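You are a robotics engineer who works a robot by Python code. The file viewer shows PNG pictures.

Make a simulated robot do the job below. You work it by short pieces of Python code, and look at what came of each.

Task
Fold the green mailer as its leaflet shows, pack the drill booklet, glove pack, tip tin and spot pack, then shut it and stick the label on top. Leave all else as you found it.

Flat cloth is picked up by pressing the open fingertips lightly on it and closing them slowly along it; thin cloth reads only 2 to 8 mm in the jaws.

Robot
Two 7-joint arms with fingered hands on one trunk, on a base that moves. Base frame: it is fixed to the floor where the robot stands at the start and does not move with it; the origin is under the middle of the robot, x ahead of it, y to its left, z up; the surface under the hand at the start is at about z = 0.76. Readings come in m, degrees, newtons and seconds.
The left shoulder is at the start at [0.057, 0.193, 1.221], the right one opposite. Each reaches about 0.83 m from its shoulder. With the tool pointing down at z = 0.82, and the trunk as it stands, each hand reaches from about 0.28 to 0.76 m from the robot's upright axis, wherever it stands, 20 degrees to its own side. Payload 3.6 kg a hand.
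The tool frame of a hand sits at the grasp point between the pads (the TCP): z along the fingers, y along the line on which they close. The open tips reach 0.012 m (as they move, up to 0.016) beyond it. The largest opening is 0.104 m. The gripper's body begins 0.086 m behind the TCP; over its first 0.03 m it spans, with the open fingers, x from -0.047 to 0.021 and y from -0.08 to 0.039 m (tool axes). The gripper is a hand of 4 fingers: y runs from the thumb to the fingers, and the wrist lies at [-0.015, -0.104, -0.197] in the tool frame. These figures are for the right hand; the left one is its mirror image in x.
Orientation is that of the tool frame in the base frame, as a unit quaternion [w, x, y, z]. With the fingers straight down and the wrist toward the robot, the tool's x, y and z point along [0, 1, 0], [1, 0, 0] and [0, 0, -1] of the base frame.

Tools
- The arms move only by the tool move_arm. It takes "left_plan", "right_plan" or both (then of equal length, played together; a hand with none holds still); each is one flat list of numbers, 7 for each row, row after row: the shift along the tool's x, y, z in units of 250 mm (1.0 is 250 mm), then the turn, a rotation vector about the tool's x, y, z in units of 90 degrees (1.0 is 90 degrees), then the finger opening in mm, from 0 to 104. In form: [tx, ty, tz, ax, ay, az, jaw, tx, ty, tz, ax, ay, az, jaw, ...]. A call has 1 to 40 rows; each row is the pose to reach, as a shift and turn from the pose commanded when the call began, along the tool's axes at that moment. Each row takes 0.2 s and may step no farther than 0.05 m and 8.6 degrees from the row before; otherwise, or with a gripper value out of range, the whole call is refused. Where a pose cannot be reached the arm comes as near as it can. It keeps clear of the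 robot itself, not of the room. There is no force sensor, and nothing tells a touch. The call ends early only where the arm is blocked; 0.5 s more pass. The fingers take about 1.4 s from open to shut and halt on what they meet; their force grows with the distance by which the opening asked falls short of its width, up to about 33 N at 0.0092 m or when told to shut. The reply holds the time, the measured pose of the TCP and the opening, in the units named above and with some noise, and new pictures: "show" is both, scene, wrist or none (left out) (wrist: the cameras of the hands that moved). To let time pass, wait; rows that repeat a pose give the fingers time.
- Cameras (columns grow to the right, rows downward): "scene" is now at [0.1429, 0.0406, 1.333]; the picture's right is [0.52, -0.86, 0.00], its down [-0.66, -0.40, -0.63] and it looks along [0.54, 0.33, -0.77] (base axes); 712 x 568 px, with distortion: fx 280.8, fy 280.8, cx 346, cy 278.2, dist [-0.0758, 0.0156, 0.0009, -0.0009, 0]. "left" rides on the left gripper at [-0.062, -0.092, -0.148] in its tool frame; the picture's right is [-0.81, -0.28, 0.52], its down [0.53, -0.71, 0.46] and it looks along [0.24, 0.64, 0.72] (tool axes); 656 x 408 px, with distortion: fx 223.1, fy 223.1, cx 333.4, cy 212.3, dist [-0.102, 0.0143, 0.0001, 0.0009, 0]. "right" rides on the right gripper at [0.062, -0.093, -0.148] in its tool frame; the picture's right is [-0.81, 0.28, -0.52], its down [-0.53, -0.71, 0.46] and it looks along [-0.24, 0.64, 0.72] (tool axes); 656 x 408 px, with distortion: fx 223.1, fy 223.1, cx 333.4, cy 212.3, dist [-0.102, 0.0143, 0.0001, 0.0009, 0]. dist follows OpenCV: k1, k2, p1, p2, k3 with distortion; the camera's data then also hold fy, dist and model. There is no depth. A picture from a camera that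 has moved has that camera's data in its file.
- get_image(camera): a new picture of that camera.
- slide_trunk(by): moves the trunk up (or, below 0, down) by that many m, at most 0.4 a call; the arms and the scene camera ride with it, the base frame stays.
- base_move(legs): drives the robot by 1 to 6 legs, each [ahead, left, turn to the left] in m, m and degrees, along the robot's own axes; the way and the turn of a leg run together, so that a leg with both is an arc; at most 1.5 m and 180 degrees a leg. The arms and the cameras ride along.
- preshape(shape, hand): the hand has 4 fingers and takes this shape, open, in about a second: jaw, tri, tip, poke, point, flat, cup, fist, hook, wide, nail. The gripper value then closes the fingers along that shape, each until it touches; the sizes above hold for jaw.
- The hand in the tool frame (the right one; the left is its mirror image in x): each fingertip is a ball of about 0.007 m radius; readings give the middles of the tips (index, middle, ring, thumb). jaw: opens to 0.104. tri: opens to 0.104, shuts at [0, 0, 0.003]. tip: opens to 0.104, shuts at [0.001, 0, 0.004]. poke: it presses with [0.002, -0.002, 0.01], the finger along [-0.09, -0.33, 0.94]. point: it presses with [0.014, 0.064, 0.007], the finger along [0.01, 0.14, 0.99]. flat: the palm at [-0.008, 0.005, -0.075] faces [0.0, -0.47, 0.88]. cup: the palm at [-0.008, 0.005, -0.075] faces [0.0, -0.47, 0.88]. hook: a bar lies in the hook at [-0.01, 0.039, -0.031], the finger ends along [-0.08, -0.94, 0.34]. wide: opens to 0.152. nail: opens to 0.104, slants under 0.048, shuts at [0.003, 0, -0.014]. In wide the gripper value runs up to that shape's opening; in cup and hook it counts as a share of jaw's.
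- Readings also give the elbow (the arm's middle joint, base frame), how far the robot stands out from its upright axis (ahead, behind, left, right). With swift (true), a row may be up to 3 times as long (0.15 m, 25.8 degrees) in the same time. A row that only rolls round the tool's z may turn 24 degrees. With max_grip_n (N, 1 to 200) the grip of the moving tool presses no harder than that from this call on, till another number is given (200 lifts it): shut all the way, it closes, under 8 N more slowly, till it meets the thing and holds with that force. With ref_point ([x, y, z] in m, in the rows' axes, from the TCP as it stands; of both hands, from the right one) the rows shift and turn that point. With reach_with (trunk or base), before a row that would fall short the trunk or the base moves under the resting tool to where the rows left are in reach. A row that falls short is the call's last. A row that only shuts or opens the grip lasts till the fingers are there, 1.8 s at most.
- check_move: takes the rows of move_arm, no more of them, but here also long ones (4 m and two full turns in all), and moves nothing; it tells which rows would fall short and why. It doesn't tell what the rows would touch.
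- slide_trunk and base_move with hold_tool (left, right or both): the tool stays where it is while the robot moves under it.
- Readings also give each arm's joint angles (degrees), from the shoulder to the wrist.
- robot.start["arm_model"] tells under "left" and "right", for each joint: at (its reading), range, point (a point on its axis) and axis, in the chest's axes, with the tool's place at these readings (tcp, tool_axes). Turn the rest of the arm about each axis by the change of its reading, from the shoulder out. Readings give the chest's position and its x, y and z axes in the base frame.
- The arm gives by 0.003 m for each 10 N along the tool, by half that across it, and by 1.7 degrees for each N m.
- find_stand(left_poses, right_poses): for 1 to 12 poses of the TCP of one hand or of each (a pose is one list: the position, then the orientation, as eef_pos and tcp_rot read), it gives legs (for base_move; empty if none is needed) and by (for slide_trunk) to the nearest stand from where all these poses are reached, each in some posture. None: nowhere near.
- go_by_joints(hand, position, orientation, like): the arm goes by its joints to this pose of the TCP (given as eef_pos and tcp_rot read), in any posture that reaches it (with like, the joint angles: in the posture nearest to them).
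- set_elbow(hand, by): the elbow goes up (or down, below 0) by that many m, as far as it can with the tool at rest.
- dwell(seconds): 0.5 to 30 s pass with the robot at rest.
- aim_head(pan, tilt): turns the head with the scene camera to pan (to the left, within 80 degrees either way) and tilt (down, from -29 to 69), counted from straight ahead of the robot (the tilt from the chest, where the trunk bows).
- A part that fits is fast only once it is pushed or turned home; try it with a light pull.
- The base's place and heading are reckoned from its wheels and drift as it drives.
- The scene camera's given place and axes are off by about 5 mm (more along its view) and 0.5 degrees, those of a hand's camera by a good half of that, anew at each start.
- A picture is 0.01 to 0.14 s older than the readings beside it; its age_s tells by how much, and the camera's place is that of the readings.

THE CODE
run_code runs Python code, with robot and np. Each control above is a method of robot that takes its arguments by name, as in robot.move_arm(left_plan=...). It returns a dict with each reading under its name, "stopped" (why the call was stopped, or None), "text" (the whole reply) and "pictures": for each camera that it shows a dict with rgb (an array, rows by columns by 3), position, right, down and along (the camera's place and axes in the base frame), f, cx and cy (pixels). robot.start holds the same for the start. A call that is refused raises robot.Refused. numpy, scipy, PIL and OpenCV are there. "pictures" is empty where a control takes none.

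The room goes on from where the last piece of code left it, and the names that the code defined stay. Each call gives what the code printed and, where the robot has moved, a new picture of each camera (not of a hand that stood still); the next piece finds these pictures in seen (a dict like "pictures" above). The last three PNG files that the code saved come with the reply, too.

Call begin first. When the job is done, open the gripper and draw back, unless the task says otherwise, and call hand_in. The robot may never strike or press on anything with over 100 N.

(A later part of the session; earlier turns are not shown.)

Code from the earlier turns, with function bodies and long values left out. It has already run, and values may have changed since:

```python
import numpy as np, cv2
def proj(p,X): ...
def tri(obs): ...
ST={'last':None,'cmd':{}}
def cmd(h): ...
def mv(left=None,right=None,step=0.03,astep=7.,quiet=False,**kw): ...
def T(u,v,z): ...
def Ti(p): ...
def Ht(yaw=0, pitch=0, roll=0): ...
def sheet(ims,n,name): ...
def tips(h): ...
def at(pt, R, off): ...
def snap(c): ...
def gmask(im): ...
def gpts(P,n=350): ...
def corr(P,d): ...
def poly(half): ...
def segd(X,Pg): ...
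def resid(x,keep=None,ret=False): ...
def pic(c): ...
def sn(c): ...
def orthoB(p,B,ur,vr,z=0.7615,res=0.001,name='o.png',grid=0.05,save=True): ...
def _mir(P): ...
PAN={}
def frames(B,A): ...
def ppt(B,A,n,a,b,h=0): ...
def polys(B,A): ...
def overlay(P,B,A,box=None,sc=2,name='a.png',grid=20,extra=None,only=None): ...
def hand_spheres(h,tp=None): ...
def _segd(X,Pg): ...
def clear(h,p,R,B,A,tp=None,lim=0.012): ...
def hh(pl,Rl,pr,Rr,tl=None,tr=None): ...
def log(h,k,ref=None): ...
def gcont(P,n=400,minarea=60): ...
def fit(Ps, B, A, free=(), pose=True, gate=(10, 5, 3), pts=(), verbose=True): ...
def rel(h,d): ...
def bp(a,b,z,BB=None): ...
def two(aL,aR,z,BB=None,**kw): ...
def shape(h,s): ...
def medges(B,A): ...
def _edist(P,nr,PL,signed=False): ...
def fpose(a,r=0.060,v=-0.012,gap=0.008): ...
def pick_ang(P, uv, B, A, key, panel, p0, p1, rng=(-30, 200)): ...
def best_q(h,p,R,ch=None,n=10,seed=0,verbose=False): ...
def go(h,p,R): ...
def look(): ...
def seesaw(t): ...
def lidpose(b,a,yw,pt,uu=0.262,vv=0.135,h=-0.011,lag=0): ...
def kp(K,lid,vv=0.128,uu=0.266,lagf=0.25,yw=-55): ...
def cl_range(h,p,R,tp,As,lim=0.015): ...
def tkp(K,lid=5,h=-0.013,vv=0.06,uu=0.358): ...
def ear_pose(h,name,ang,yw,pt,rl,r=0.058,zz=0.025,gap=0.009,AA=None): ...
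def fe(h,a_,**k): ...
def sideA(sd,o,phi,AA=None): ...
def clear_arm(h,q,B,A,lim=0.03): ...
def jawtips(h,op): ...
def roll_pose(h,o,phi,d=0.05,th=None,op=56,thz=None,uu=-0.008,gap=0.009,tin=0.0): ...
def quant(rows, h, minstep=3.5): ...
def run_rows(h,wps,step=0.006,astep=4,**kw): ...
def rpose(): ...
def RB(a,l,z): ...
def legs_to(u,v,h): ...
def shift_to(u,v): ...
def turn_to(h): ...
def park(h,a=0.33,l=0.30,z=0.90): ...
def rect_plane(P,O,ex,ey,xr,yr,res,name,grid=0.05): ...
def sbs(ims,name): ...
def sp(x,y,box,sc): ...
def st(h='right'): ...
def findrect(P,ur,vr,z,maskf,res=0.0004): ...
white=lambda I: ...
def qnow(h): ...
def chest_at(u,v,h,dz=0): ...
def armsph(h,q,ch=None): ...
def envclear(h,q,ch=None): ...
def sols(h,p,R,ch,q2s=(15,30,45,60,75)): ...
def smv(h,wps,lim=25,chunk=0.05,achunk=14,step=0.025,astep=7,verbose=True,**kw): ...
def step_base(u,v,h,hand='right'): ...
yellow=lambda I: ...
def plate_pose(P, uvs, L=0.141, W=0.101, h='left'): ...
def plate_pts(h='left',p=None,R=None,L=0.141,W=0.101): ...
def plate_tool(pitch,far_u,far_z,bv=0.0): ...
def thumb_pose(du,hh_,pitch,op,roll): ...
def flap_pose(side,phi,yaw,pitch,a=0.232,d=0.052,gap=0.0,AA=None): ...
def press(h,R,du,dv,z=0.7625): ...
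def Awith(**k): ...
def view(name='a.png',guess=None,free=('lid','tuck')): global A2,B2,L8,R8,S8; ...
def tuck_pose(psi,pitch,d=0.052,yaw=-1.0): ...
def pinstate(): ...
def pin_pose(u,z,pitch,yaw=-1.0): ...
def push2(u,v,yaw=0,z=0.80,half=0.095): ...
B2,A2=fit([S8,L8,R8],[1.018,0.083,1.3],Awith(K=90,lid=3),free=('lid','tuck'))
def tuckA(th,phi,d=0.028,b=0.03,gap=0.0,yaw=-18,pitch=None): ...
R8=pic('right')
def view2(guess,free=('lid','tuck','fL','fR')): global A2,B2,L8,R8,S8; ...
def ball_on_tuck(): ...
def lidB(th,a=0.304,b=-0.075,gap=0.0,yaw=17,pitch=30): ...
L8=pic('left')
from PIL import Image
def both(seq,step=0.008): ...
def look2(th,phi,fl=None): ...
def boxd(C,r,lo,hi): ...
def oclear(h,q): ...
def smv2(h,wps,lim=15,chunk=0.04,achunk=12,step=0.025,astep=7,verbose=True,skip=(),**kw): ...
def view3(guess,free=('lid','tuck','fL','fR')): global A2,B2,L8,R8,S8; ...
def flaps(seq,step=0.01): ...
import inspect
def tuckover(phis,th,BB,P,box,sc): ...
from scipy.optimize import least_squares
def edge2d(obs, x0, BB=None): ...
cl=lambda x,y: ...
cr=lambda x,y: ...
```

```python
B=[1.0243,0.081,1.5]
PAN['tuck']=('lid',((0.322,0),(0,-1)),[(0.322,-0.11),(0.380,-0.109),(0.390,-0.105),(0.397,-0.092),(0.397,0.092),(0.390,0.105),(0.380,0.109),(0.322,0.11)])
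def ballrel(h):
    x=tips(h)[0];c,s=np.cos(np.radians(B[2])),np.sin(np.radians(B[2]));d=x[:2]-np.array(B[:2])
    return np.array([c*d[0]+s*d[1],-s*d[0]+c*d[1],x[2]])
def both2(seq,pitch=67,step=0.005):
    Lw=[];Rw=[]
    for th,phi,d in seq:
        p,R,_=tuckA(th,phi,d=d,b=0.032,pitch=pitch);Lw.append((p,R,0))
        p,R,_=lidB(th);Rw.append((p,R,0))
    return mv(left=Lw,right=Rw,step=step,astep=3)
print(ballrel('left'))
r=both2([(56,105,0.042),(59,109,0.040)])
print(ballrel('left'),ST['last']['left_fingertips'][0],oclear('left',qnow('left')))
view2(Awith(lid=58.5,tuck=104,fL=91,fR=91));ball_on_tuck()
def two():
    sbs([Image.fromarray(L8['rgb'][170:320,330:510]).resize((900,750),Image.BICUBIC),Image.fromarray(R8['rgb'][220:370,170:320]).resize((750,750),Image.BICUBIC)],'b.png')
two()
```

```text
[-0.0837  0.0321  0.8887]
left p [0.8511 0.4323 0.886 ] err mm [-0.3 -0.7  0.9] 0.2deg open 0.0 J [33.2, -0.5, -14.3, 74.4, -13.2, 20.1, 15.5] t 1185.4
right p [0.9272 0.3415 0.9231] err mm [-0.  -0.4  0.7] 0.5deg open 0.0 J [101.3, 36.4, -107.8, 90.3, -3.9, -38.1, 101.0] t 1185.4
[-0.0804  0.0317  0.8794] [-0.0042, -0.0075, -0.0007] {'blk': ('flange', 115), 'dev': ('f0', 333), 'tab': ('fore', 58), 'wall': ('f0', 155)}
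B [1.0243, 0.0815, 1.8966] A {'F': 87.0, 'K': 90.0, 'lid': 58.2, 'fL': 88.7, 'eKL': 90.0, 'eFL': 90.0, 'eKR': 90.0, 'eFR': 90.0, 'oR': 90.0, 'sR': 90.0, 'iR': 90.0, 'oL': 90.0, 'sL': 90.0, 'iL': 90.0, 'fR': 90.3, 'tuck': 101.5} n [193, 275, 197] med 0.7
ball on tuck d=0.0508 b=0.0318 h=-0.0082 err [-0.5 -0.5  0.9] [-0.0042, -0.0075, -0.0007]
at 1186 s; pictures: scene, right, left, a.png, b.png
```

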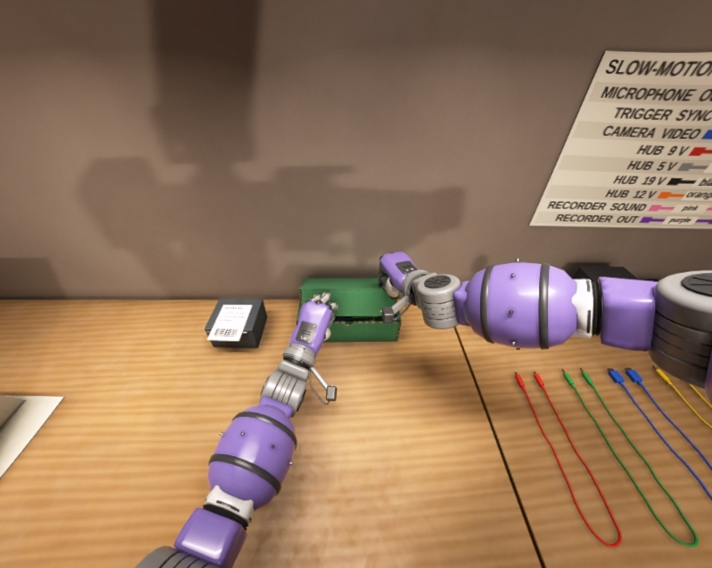

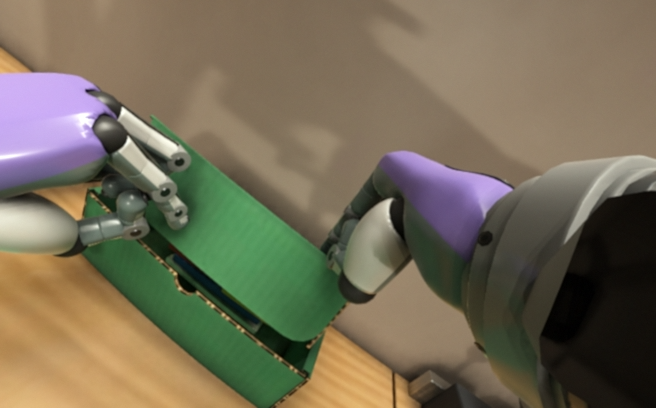

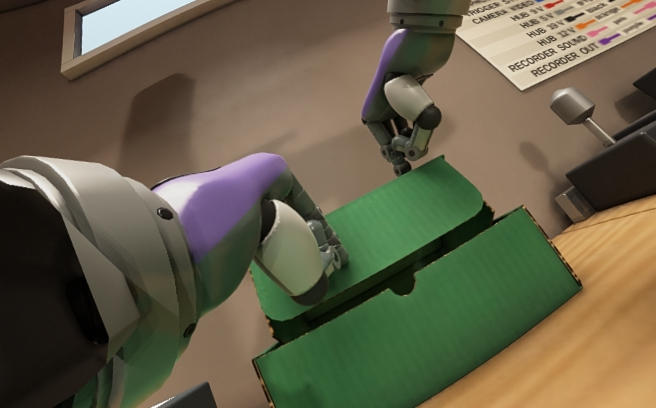

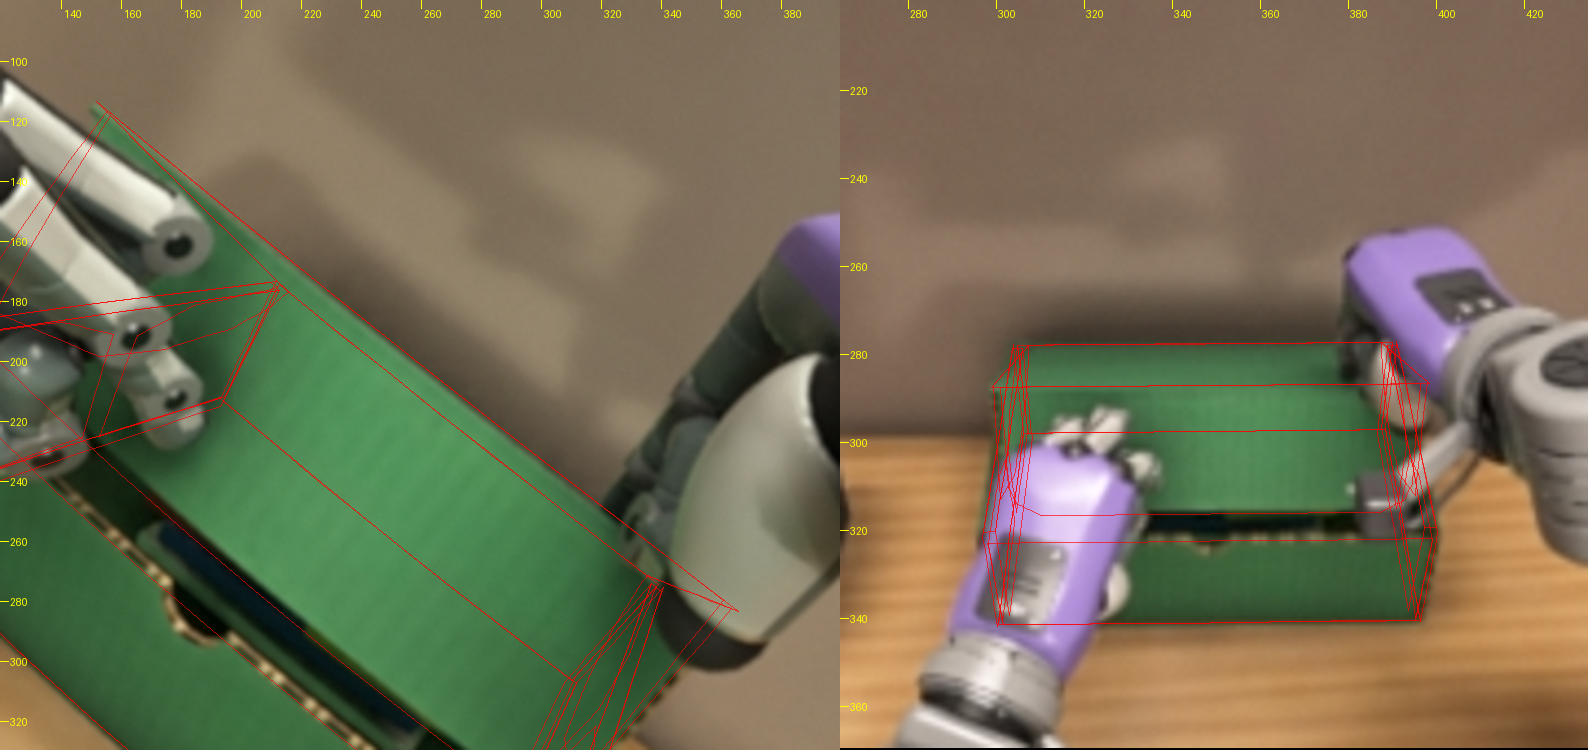

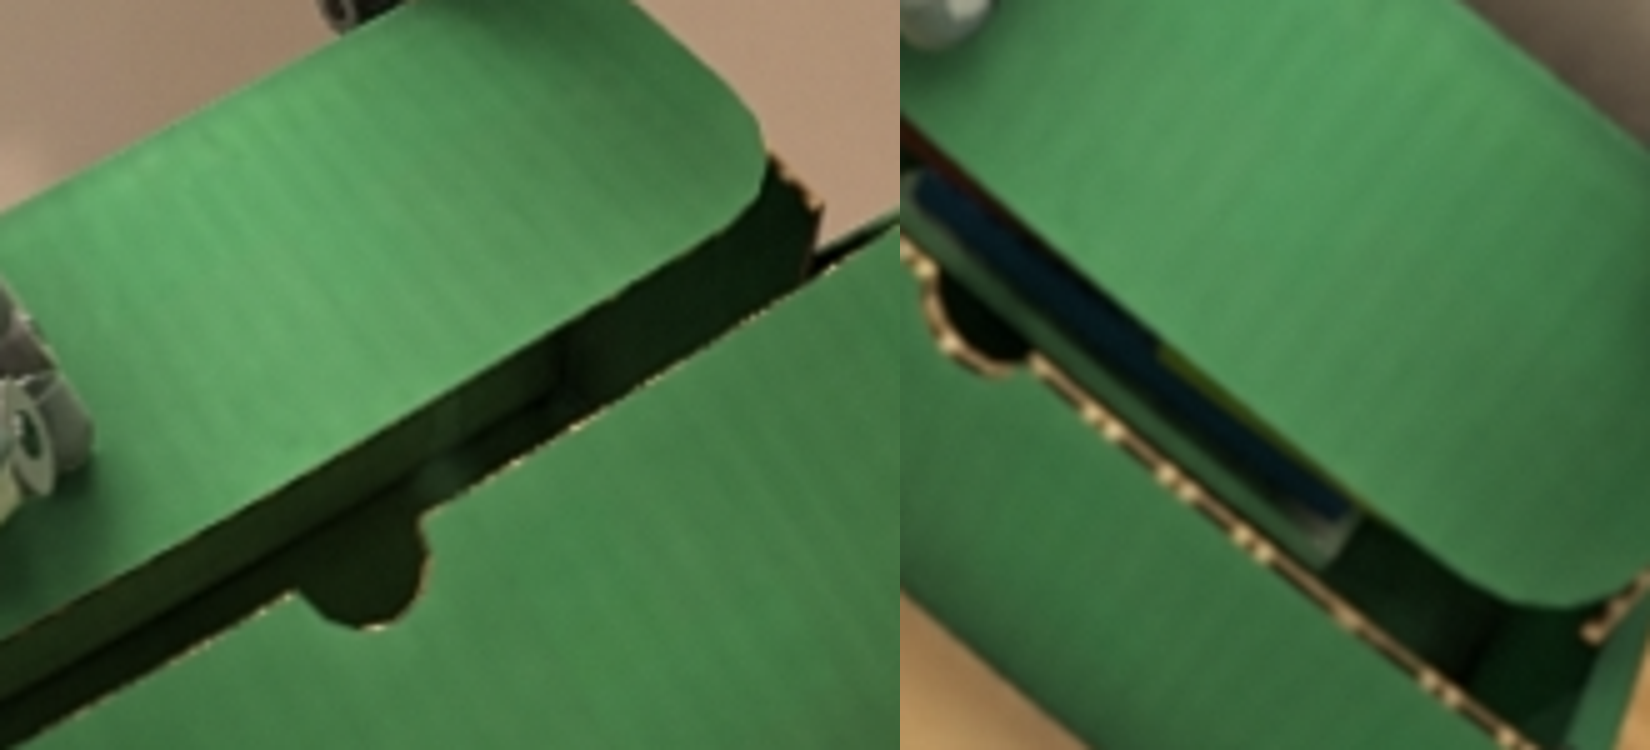

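```python
te,_=edge2d([(L8,[cl(0,640),cl(350,445),cl(700,241)]),(R8,[cr(900,120),cr(1200,372),cr(1450,566)])],[-0.08,0.855])
fw_,_=edge2d([(L8,[cl(200,648),cl(600,412),cl(850,255)]),(R8,[cr(1100,421),cr(1250,541),cr(1500,735)])],[-0.085,0.837])
print(te,fw_,'radius',np.hypot(te[0]-0.082,te[1]-0.84),'wall inner',0.082-fw_[0]-0.0015)
if np.hypot(te[0]-0.082,te[1]-0.84)<0.082-fw_[0]-0.003:
    r=both2([(62,110,0.040),(66,110,0.040)])
    print(ballrel('left'),ST['last']['left_fingertips'][0],oclear('left',qnow('left')))
    view2(Awith(lid=65.5,tuck=103,fL=91,fR=91));ball_on_tuck();two()
```

```text
[-0.0799  0.8555] [-0.0869  0.8408] radius 0.16262216865127774 wall inner 0.16741221605544232
left p [0.8485 0.4294 0.8676] err mm [ 0.5 -2.2  1.9] 0.4deg open 0.0 J [33.4, -1.4, -13.6, 70.1, -13.1, 24.0, 14.4] t 1187.0
right p [0.9182 0.3368 0.9074] err mm [-0.7 -1.8  0. ] 0.4deg open 0.0 J [98.6, 36.9, -106.8, 90.9, -6.9, -38.9, 102.0] t 1187.0
[-0.0832  0.0294  0.8615] [-0.0045, -0.0067, -0.0001] {'blk': ('palm', 113), 'dev': ('f0', 331), 'tab': ('fore', 39), 'wall': ('f0', 157)}
B [1.0253, 0.0816, 1.8958] A {'F': 87.0, 'K': 90.0, 'lid': 64.2, 'fL': 88.9, 'eKL': 90.0, 'eFL': 90.0, 'eKR': 90.0, 'eFR': 90.0, 'oR': 90.0, 'sR': 90.0, 'iR': 90.0, 'oL': 90.0, 'sL': 90.0, 'iL': 90.0, 'fR': 90.0, 'tuck': 103.1} n [215, 322, 241] med 0.87
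ball on tuck d=0.0514 b=0.0294 h=-0.0100 err [-0.2 -2.3  1.9] [-0.0045, -0.0067, -0.0001]
at 1187 s; pictures: scene, right, left, a.png, b.png
```

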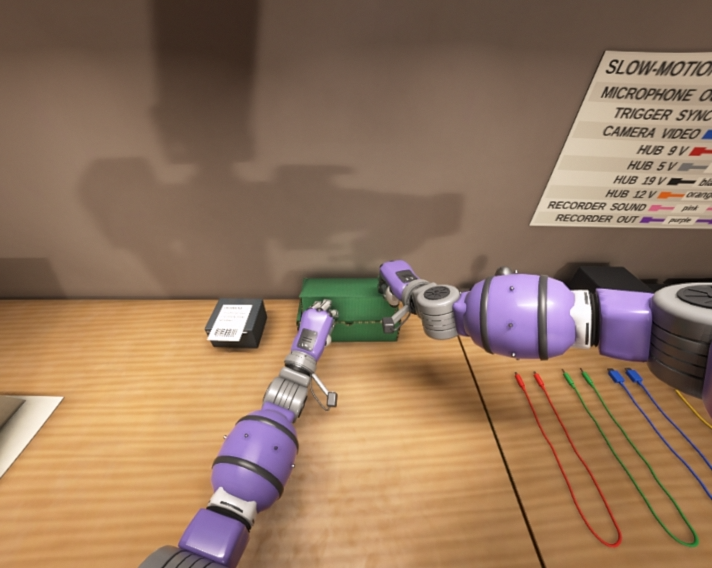

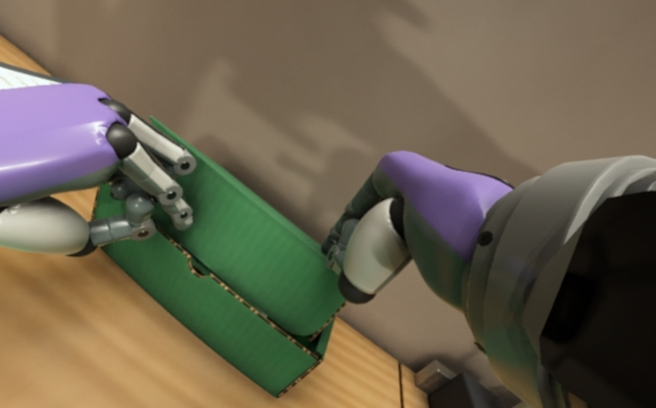

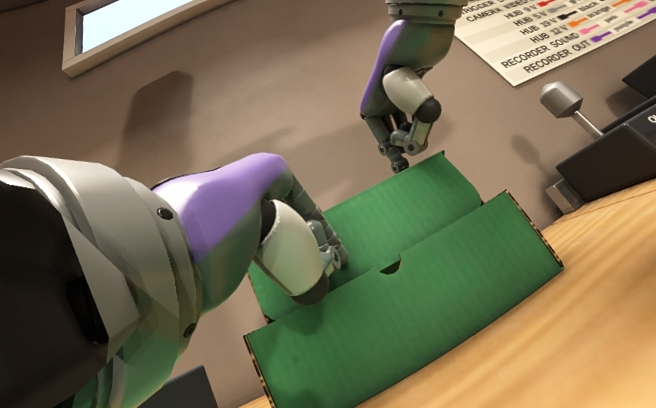

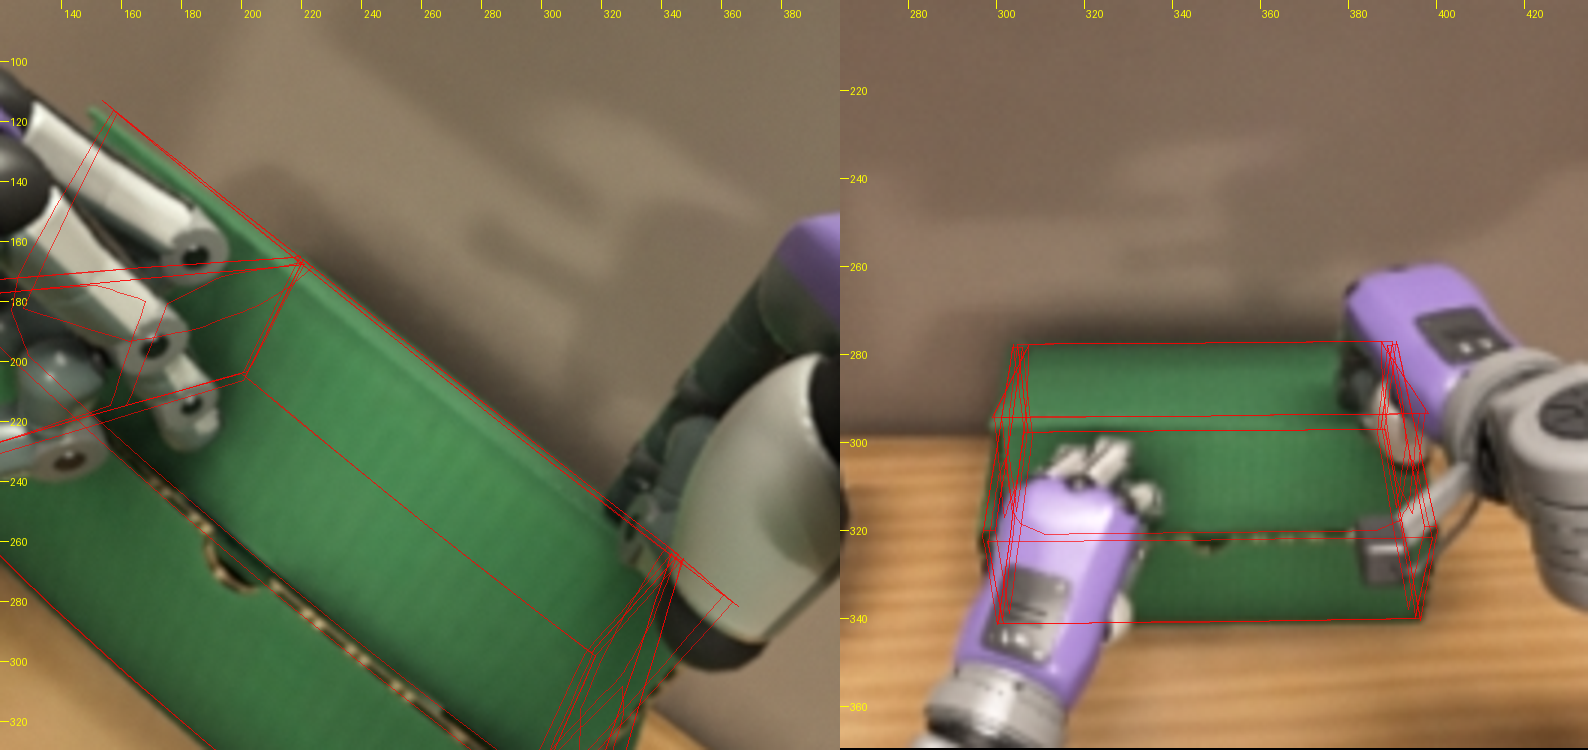

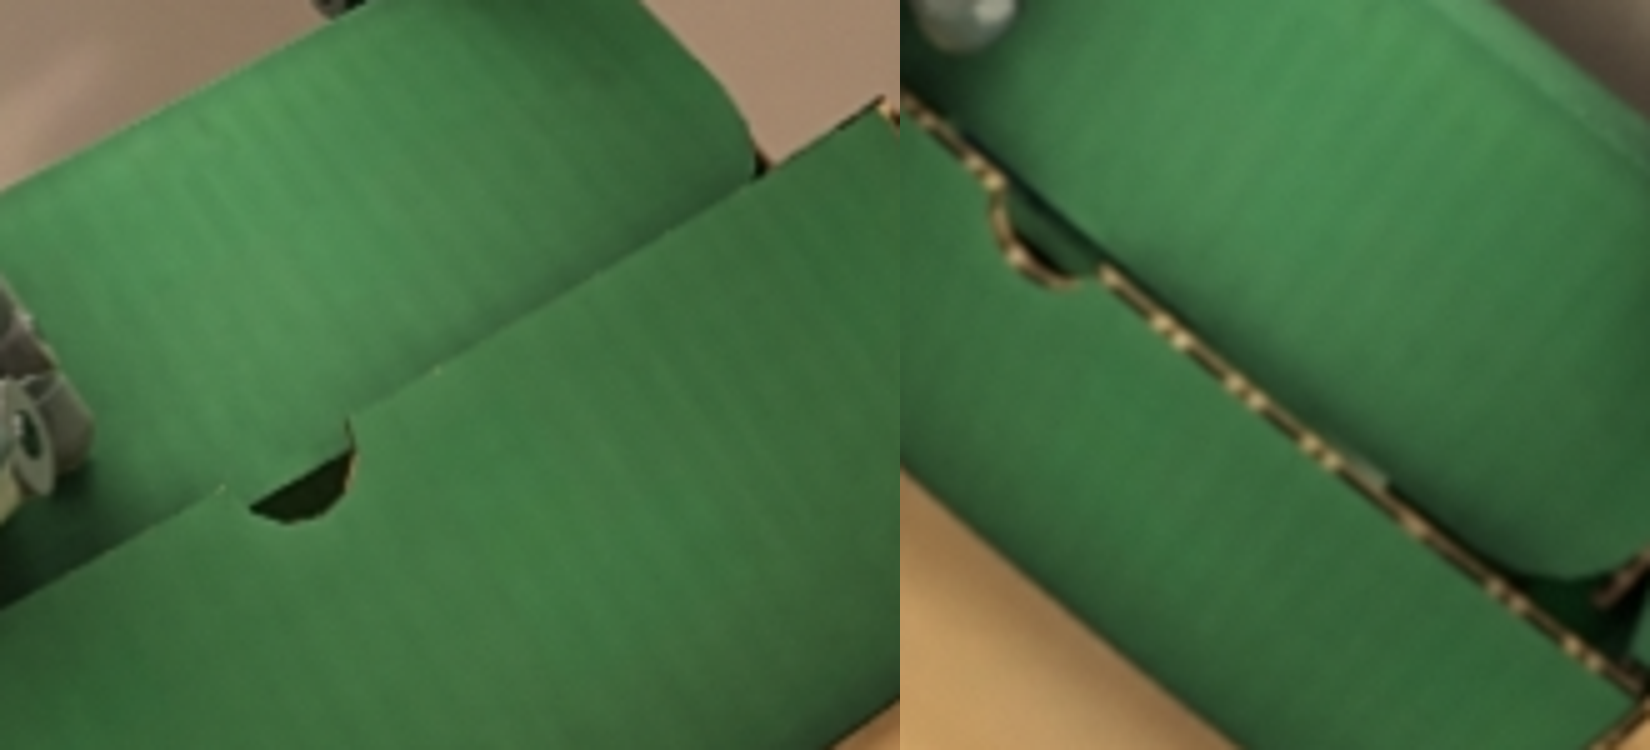

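```python
r=both2([(69,110,0.039)])
print(ballrel('left'),oclear('left',qnow('left')))
pl_,Rl_=cmd('left')[:2]
r=mv(left=[(T(*(Ti(pl_)+np.array([-0.012,0,0.004]))),Rl_,0),(T(*(Ti(pl_)+np.array([-0.04,0,0.02]))),Rl_,0),(T(*(Ti(pl_)+np.array([-0.08,0.02,0.06]))),Rl_,0)],step=0.012)
r=mv(right=[lidB(th)[:2]+(0,) for th in (72,76,80)],step=0.008)
st('right')
view3(Awith(lid=79,tuck=97,fL=90,fR=90),free=('lid',))
```

```text
left p [0.8458 0.4295 0.8601] err mm [-1.1 -1.7  1.7] 0.4deg open 0.0 J [33.4, -1.7, -13.2, 68.4, -13.1, 25.6, 13.9] t 1187.9
right p [0.9153 0.337  0.9004] err mm [-0.5 -0.4 -0.2] 0.5deg open 0.0 J [97.5, 37.0, -106.5, 91.0, -8.1, -39.2, 102.4] t 1187.9
[-0.0846  0.0323  0.8547] {'blk': ('palm', 112), 'dev': ('f0', 333), 'tab': ('fore', 31), 'wall': ('f0', 158)}
left p [0.7646 0.4216 0.9175] err mm [-0.3 -0.9 -0.9] 0.3deg open 0.0 J [17.1, 5.6, -15.4, 100.3, -12.4, 11.1, 16.6] t 1190.4
right p [0.9079 0.3334 0.8738] err mm [ 0.3 -0.7 -0.8] 0.4deg open 0.0 J [93.5, 36.1, -106.5, 88.9, -13.5, -39.3, 106.0] t 1191.9
op 0.0 err [ 0.1 -0.8 -0.8] tipz [0.8694 0.9124 0.9184 0.9072] y [-0.0079 -0.0036 -0.0068 -0.0038] z [ 0.0005 -0.0469 -0.0558 -0.0409]
B [1.0228, 0.0809, 0.963] A {'F': 87.0, 'K': 90.0, 'lid': 79.7, 'fL': 90.0, 'eKL': 90.0, 'eFL': 90.0, 'eKR': 90.0, 'eFR': 90.0, 'oR': 90.0, 'sR': 90.0, 'iR': 90.0, 'oL': 90.0, 'sL': 90.0, 'iL': 90.0, 'fR': 90.0, 'tuck': 97.0} n [206, 264, 297] med 0.72
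at 1192 s; pictures: scene, right, left, a.png
```

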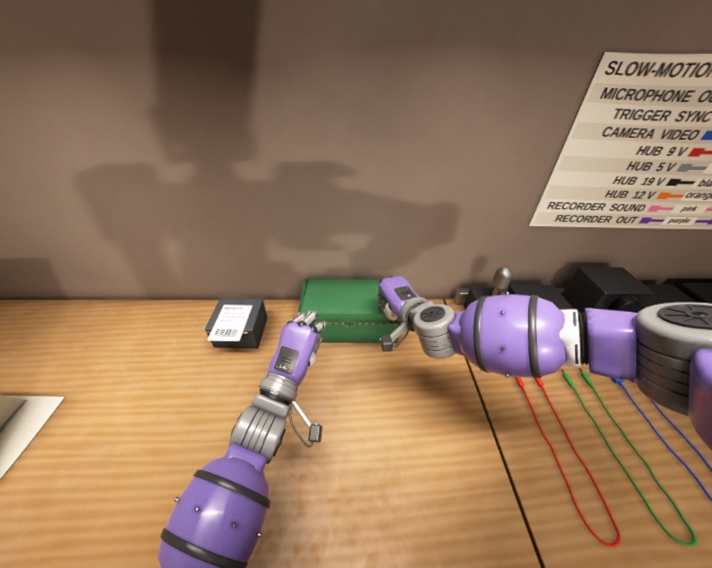

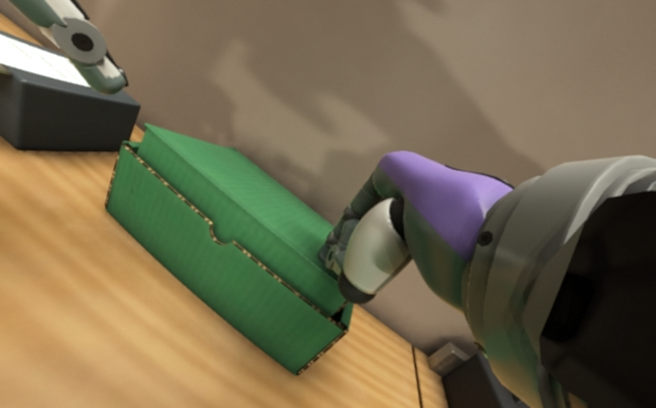

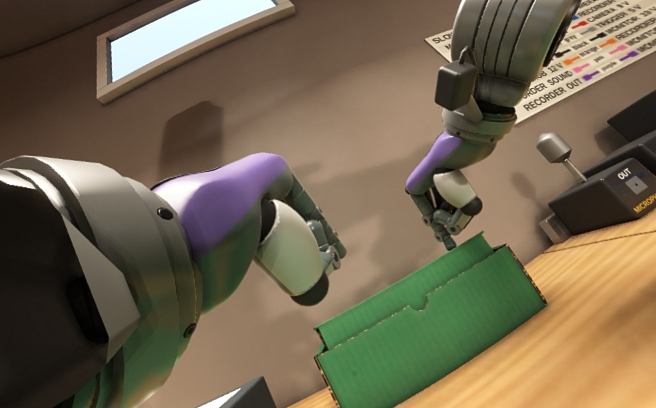

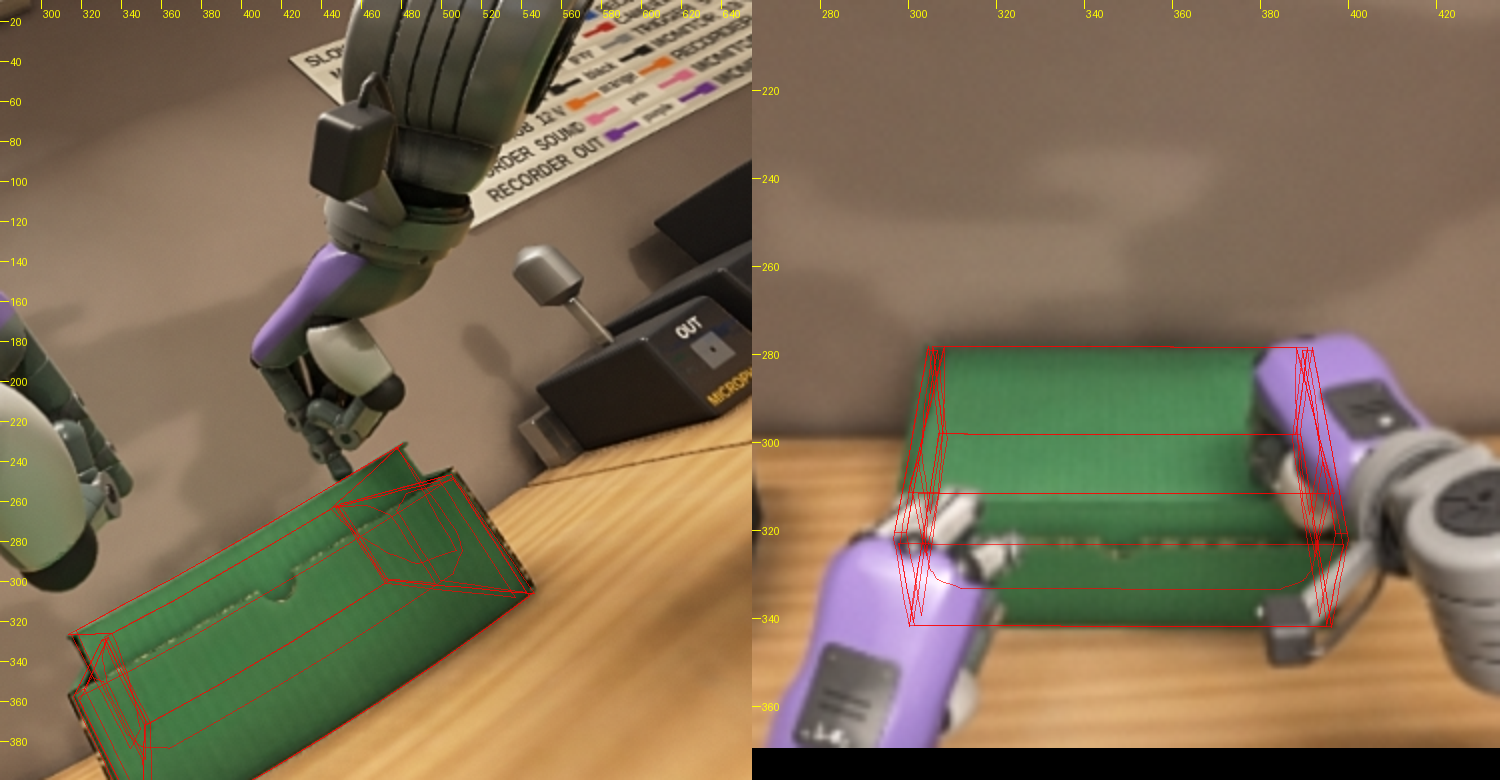

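```python
r=mv(right=[lidB(th,a=a)[:2]+(0,) for th,a in ((82,0.297),(85,0.292),(88,0.29),(91,0.29))],step=0.005)
st('right');print(ballrel('right'))
view3(Awith(lid=89,tuck=90,fL=90,fR=90),free=('lid',))
Image.fromarray(L8['rgb'][200:408,290:580]).resize((1450,1040),Image.BICUBIC).save('b.png')
```

```text
right p [0.9163 0.337  0.8463] err mm [-0.8 -0.9 -1.4] 0.4deg open 0.0 J [89.4, 33.3, -104.4, 81.9, -17.8, -36.0, 108.3] t 1193.8
op 0.0 err [-1.  -0.6 -1.4] tipz [0.8434 0.8849 0.8909 0.8804] y [-0.0057 -0.0036 -0.0068 -0.003 ] z [ 0.     -0.0469 -0.0558 -0.0412]
[-0.0559 -0.0754  0.8434]
B [1.0226, 0.0811, 0.7122] A {'F': 87.0, 'K': 90.0, 'lid': 2.1, 'fL': 90.0, 'eKL': 90.0, 'eFL': 90.0, 'eKR': 90.0, 'eFR': 90.0, 'oR': 90.0, 'sR': 90.0, 'iR': 90.0, 'oL': 90.0, 'sL': 90.0, 'iL': 90.0, 'fR': 90.0, 'tuck': 90.0} n [230, 235, 309] med 1.01
at 1194 s; pictures: scene, right, a.png, b.png
```

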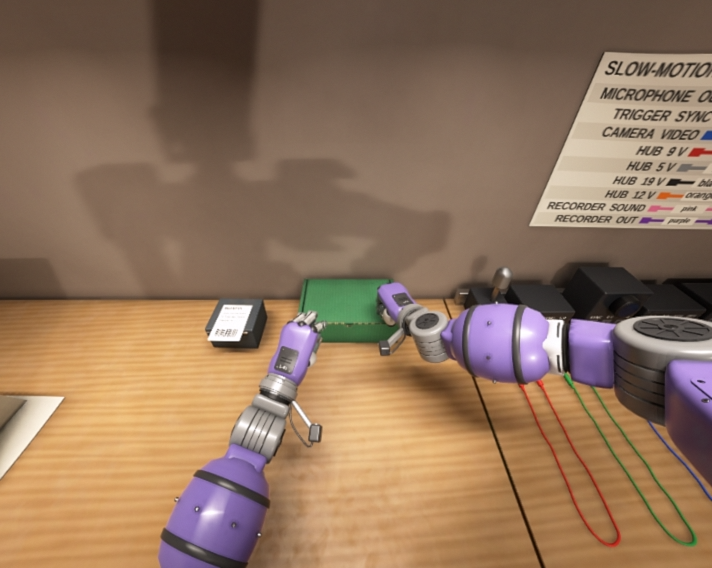

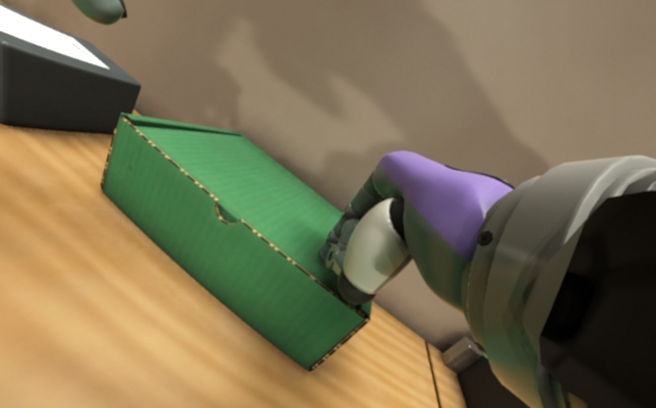

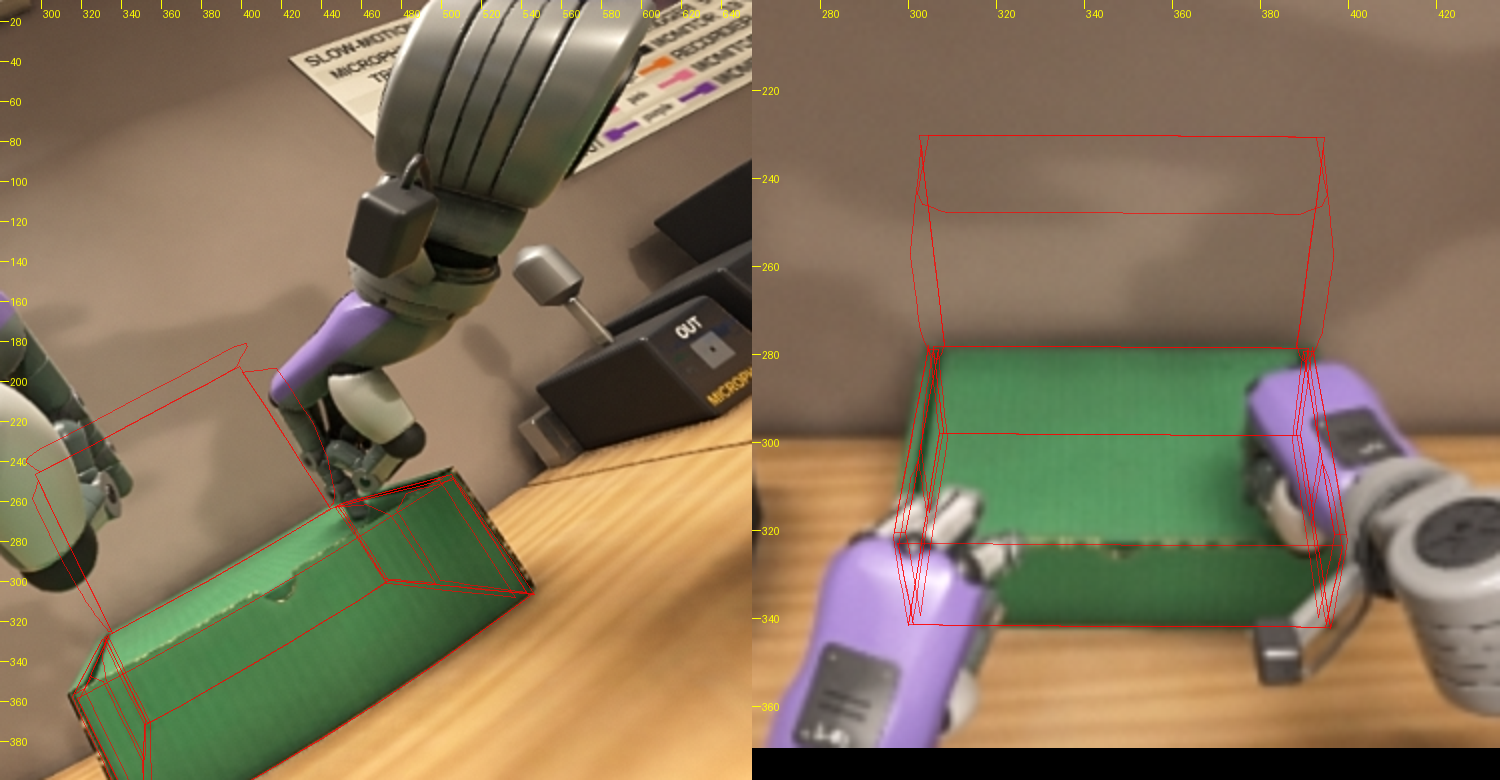

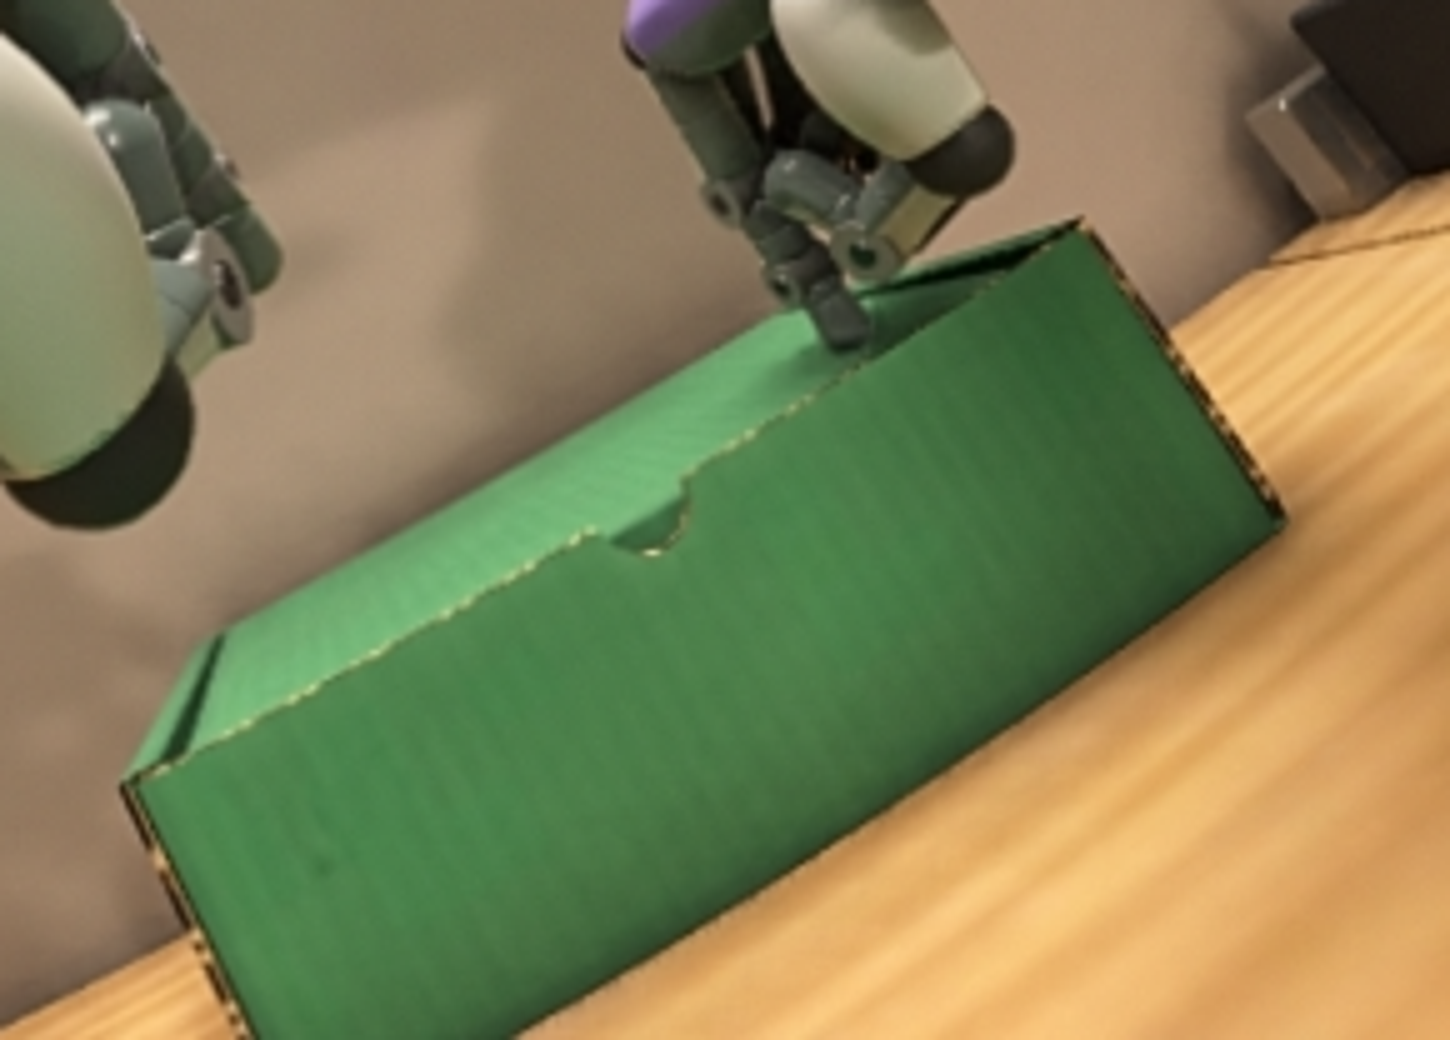

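```python
p,R=cmd('right')[:2]
r=mv(right=[(p+np.array([0,0,0.012]),R,0),(T(*(Ti(p)+np.array([-0.01,-0.01,0.06]))),R,0)],step=0.01)
robot.dwell(seconds=3)
L8=pic('left');R8=pic('right');S8=pic('scene')
Image.fromarray(L8['rgb'][200:408,290:580]).resize((1450,1040),Image.BICUBIC).save('b.png')
Image.fromarray(R8['rgb'][120:408,80:400]).resize((1280,1152),Image.BICUBIC).save('c.png')
```

```text
right p [0.9105 0.3243 0.9054] err mm [-0.6 -0.8 -2.3] 0.4deg open 0.0 J [97.9, 39.4, -107.1, 94.0, -8.5, -39.8, 102.5] t 1195.8
at 1199 s; pictures: scene, right, b.png, c.png
```

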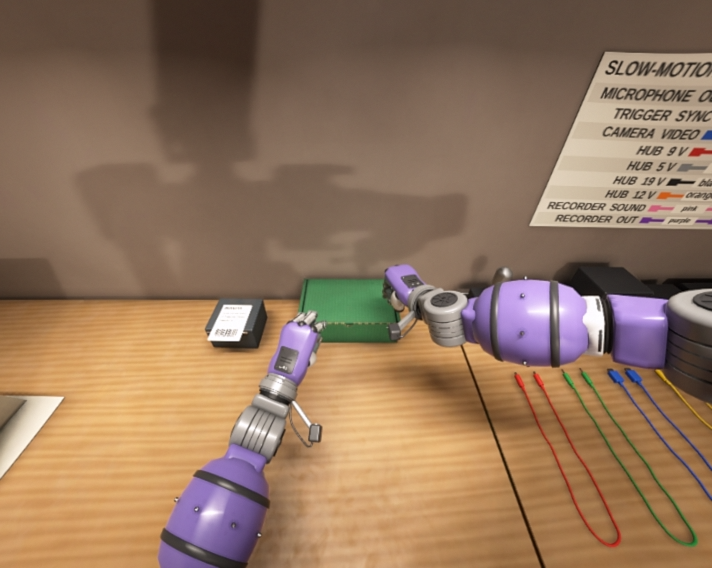

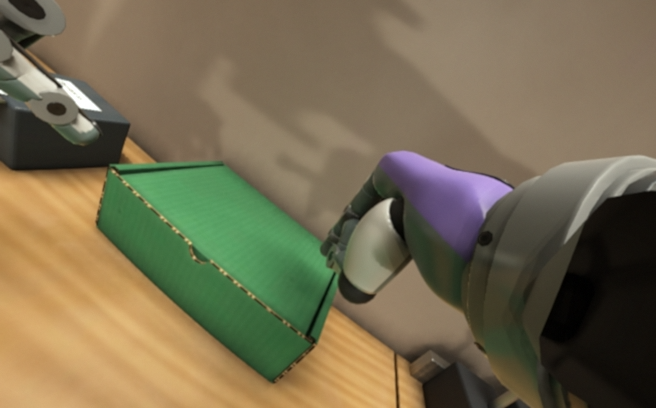

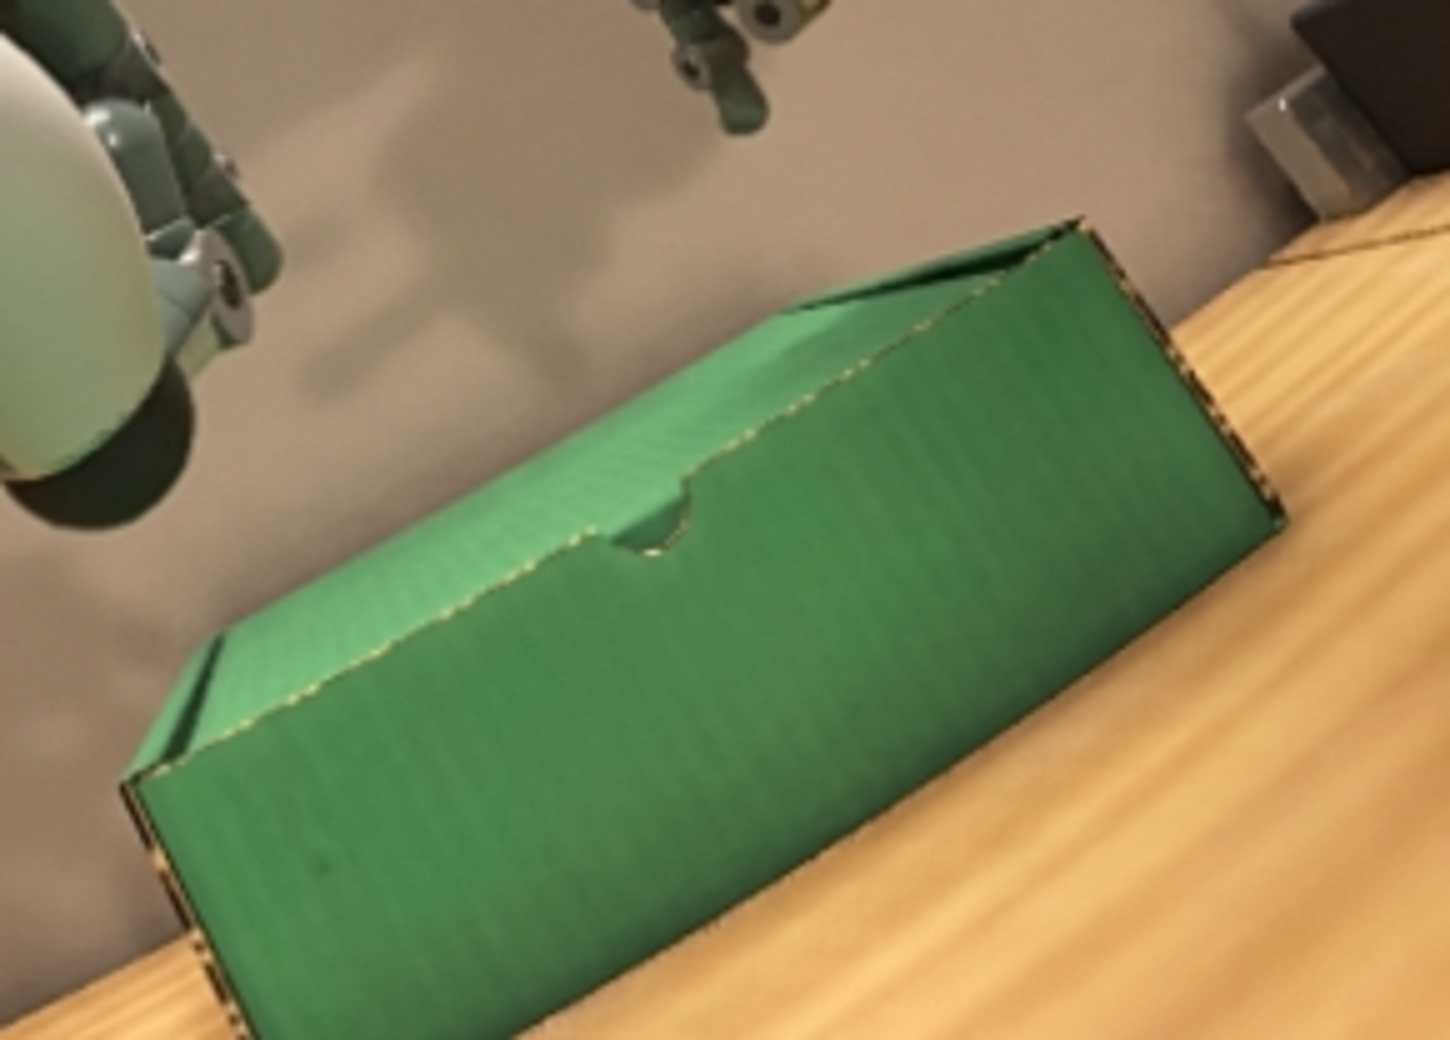

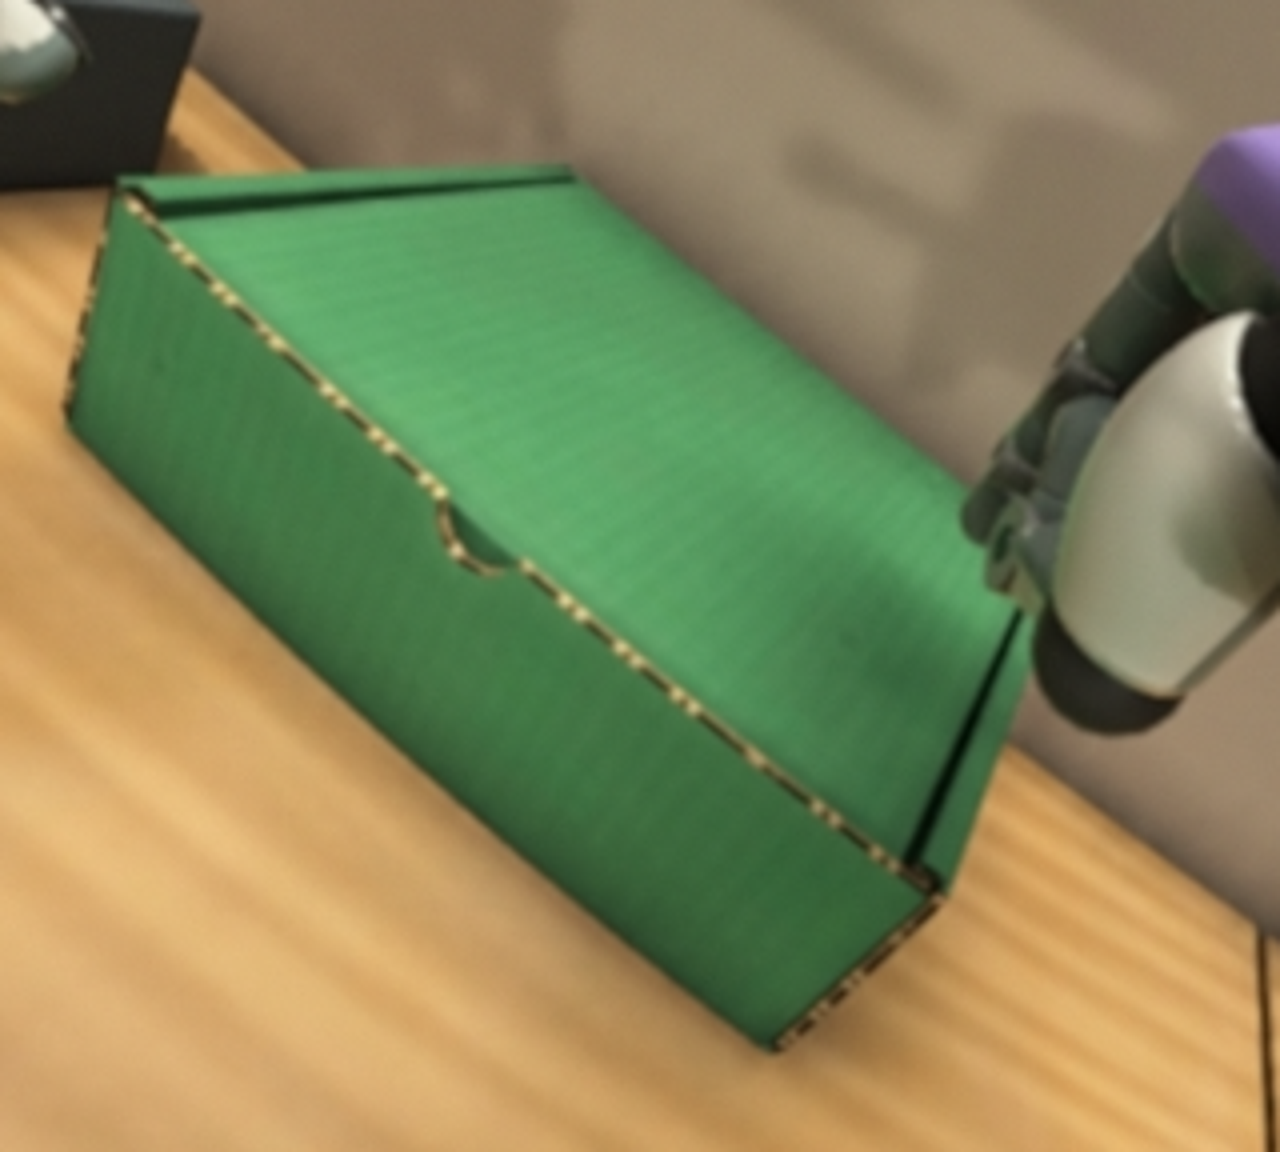

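```python
B=[1.0232,0.081,1.1];A=Awith(lid=91.5,tuck=87,fL=90,fR=90)
ok=smv2('left',[(T(0.80,0.24,0.94),Ht(-8,60),0),(T(0.80,0.38,0.90),Ht(0,58),0)],chunk=0.06)
L9=pic('left');S9=pic('scene');R9=pic('right')
Image.fromarray(L9['rgb']).resize((1312,816),Image.LANCZOS).save('b.png')
```

```text
[0.842 0.169 0.926] [ 12.   7. -12. 108. -12.   6.  17.] (92, 'tab', 'fore')
[0.821 0.205 0.933] [  7.   9.  -9. 116. -11.   1.  18.] (104, 'tab', 'fore')
[0.8  0.24 0.94] [  2.  11.  -5. 122. -10.  -2.  18.] (117, 'tab', 'fore')
[0.8   0.287 0.927] [  0.  14.   0. 119.  -7.   1.  20.] (103, 'blk', 'f0')
[0.8   0.333 0.913] [  0.  17.   5. 115.  -5.   3.  22.] (90, 'blk', 'f0')
[0.8  0.38 0.9 ] [  0.  19.   9. 111.  -3.   6.  24.] (82, 'blk', 'f0')
at 1204 s; pictures: scene, left, b.png
```

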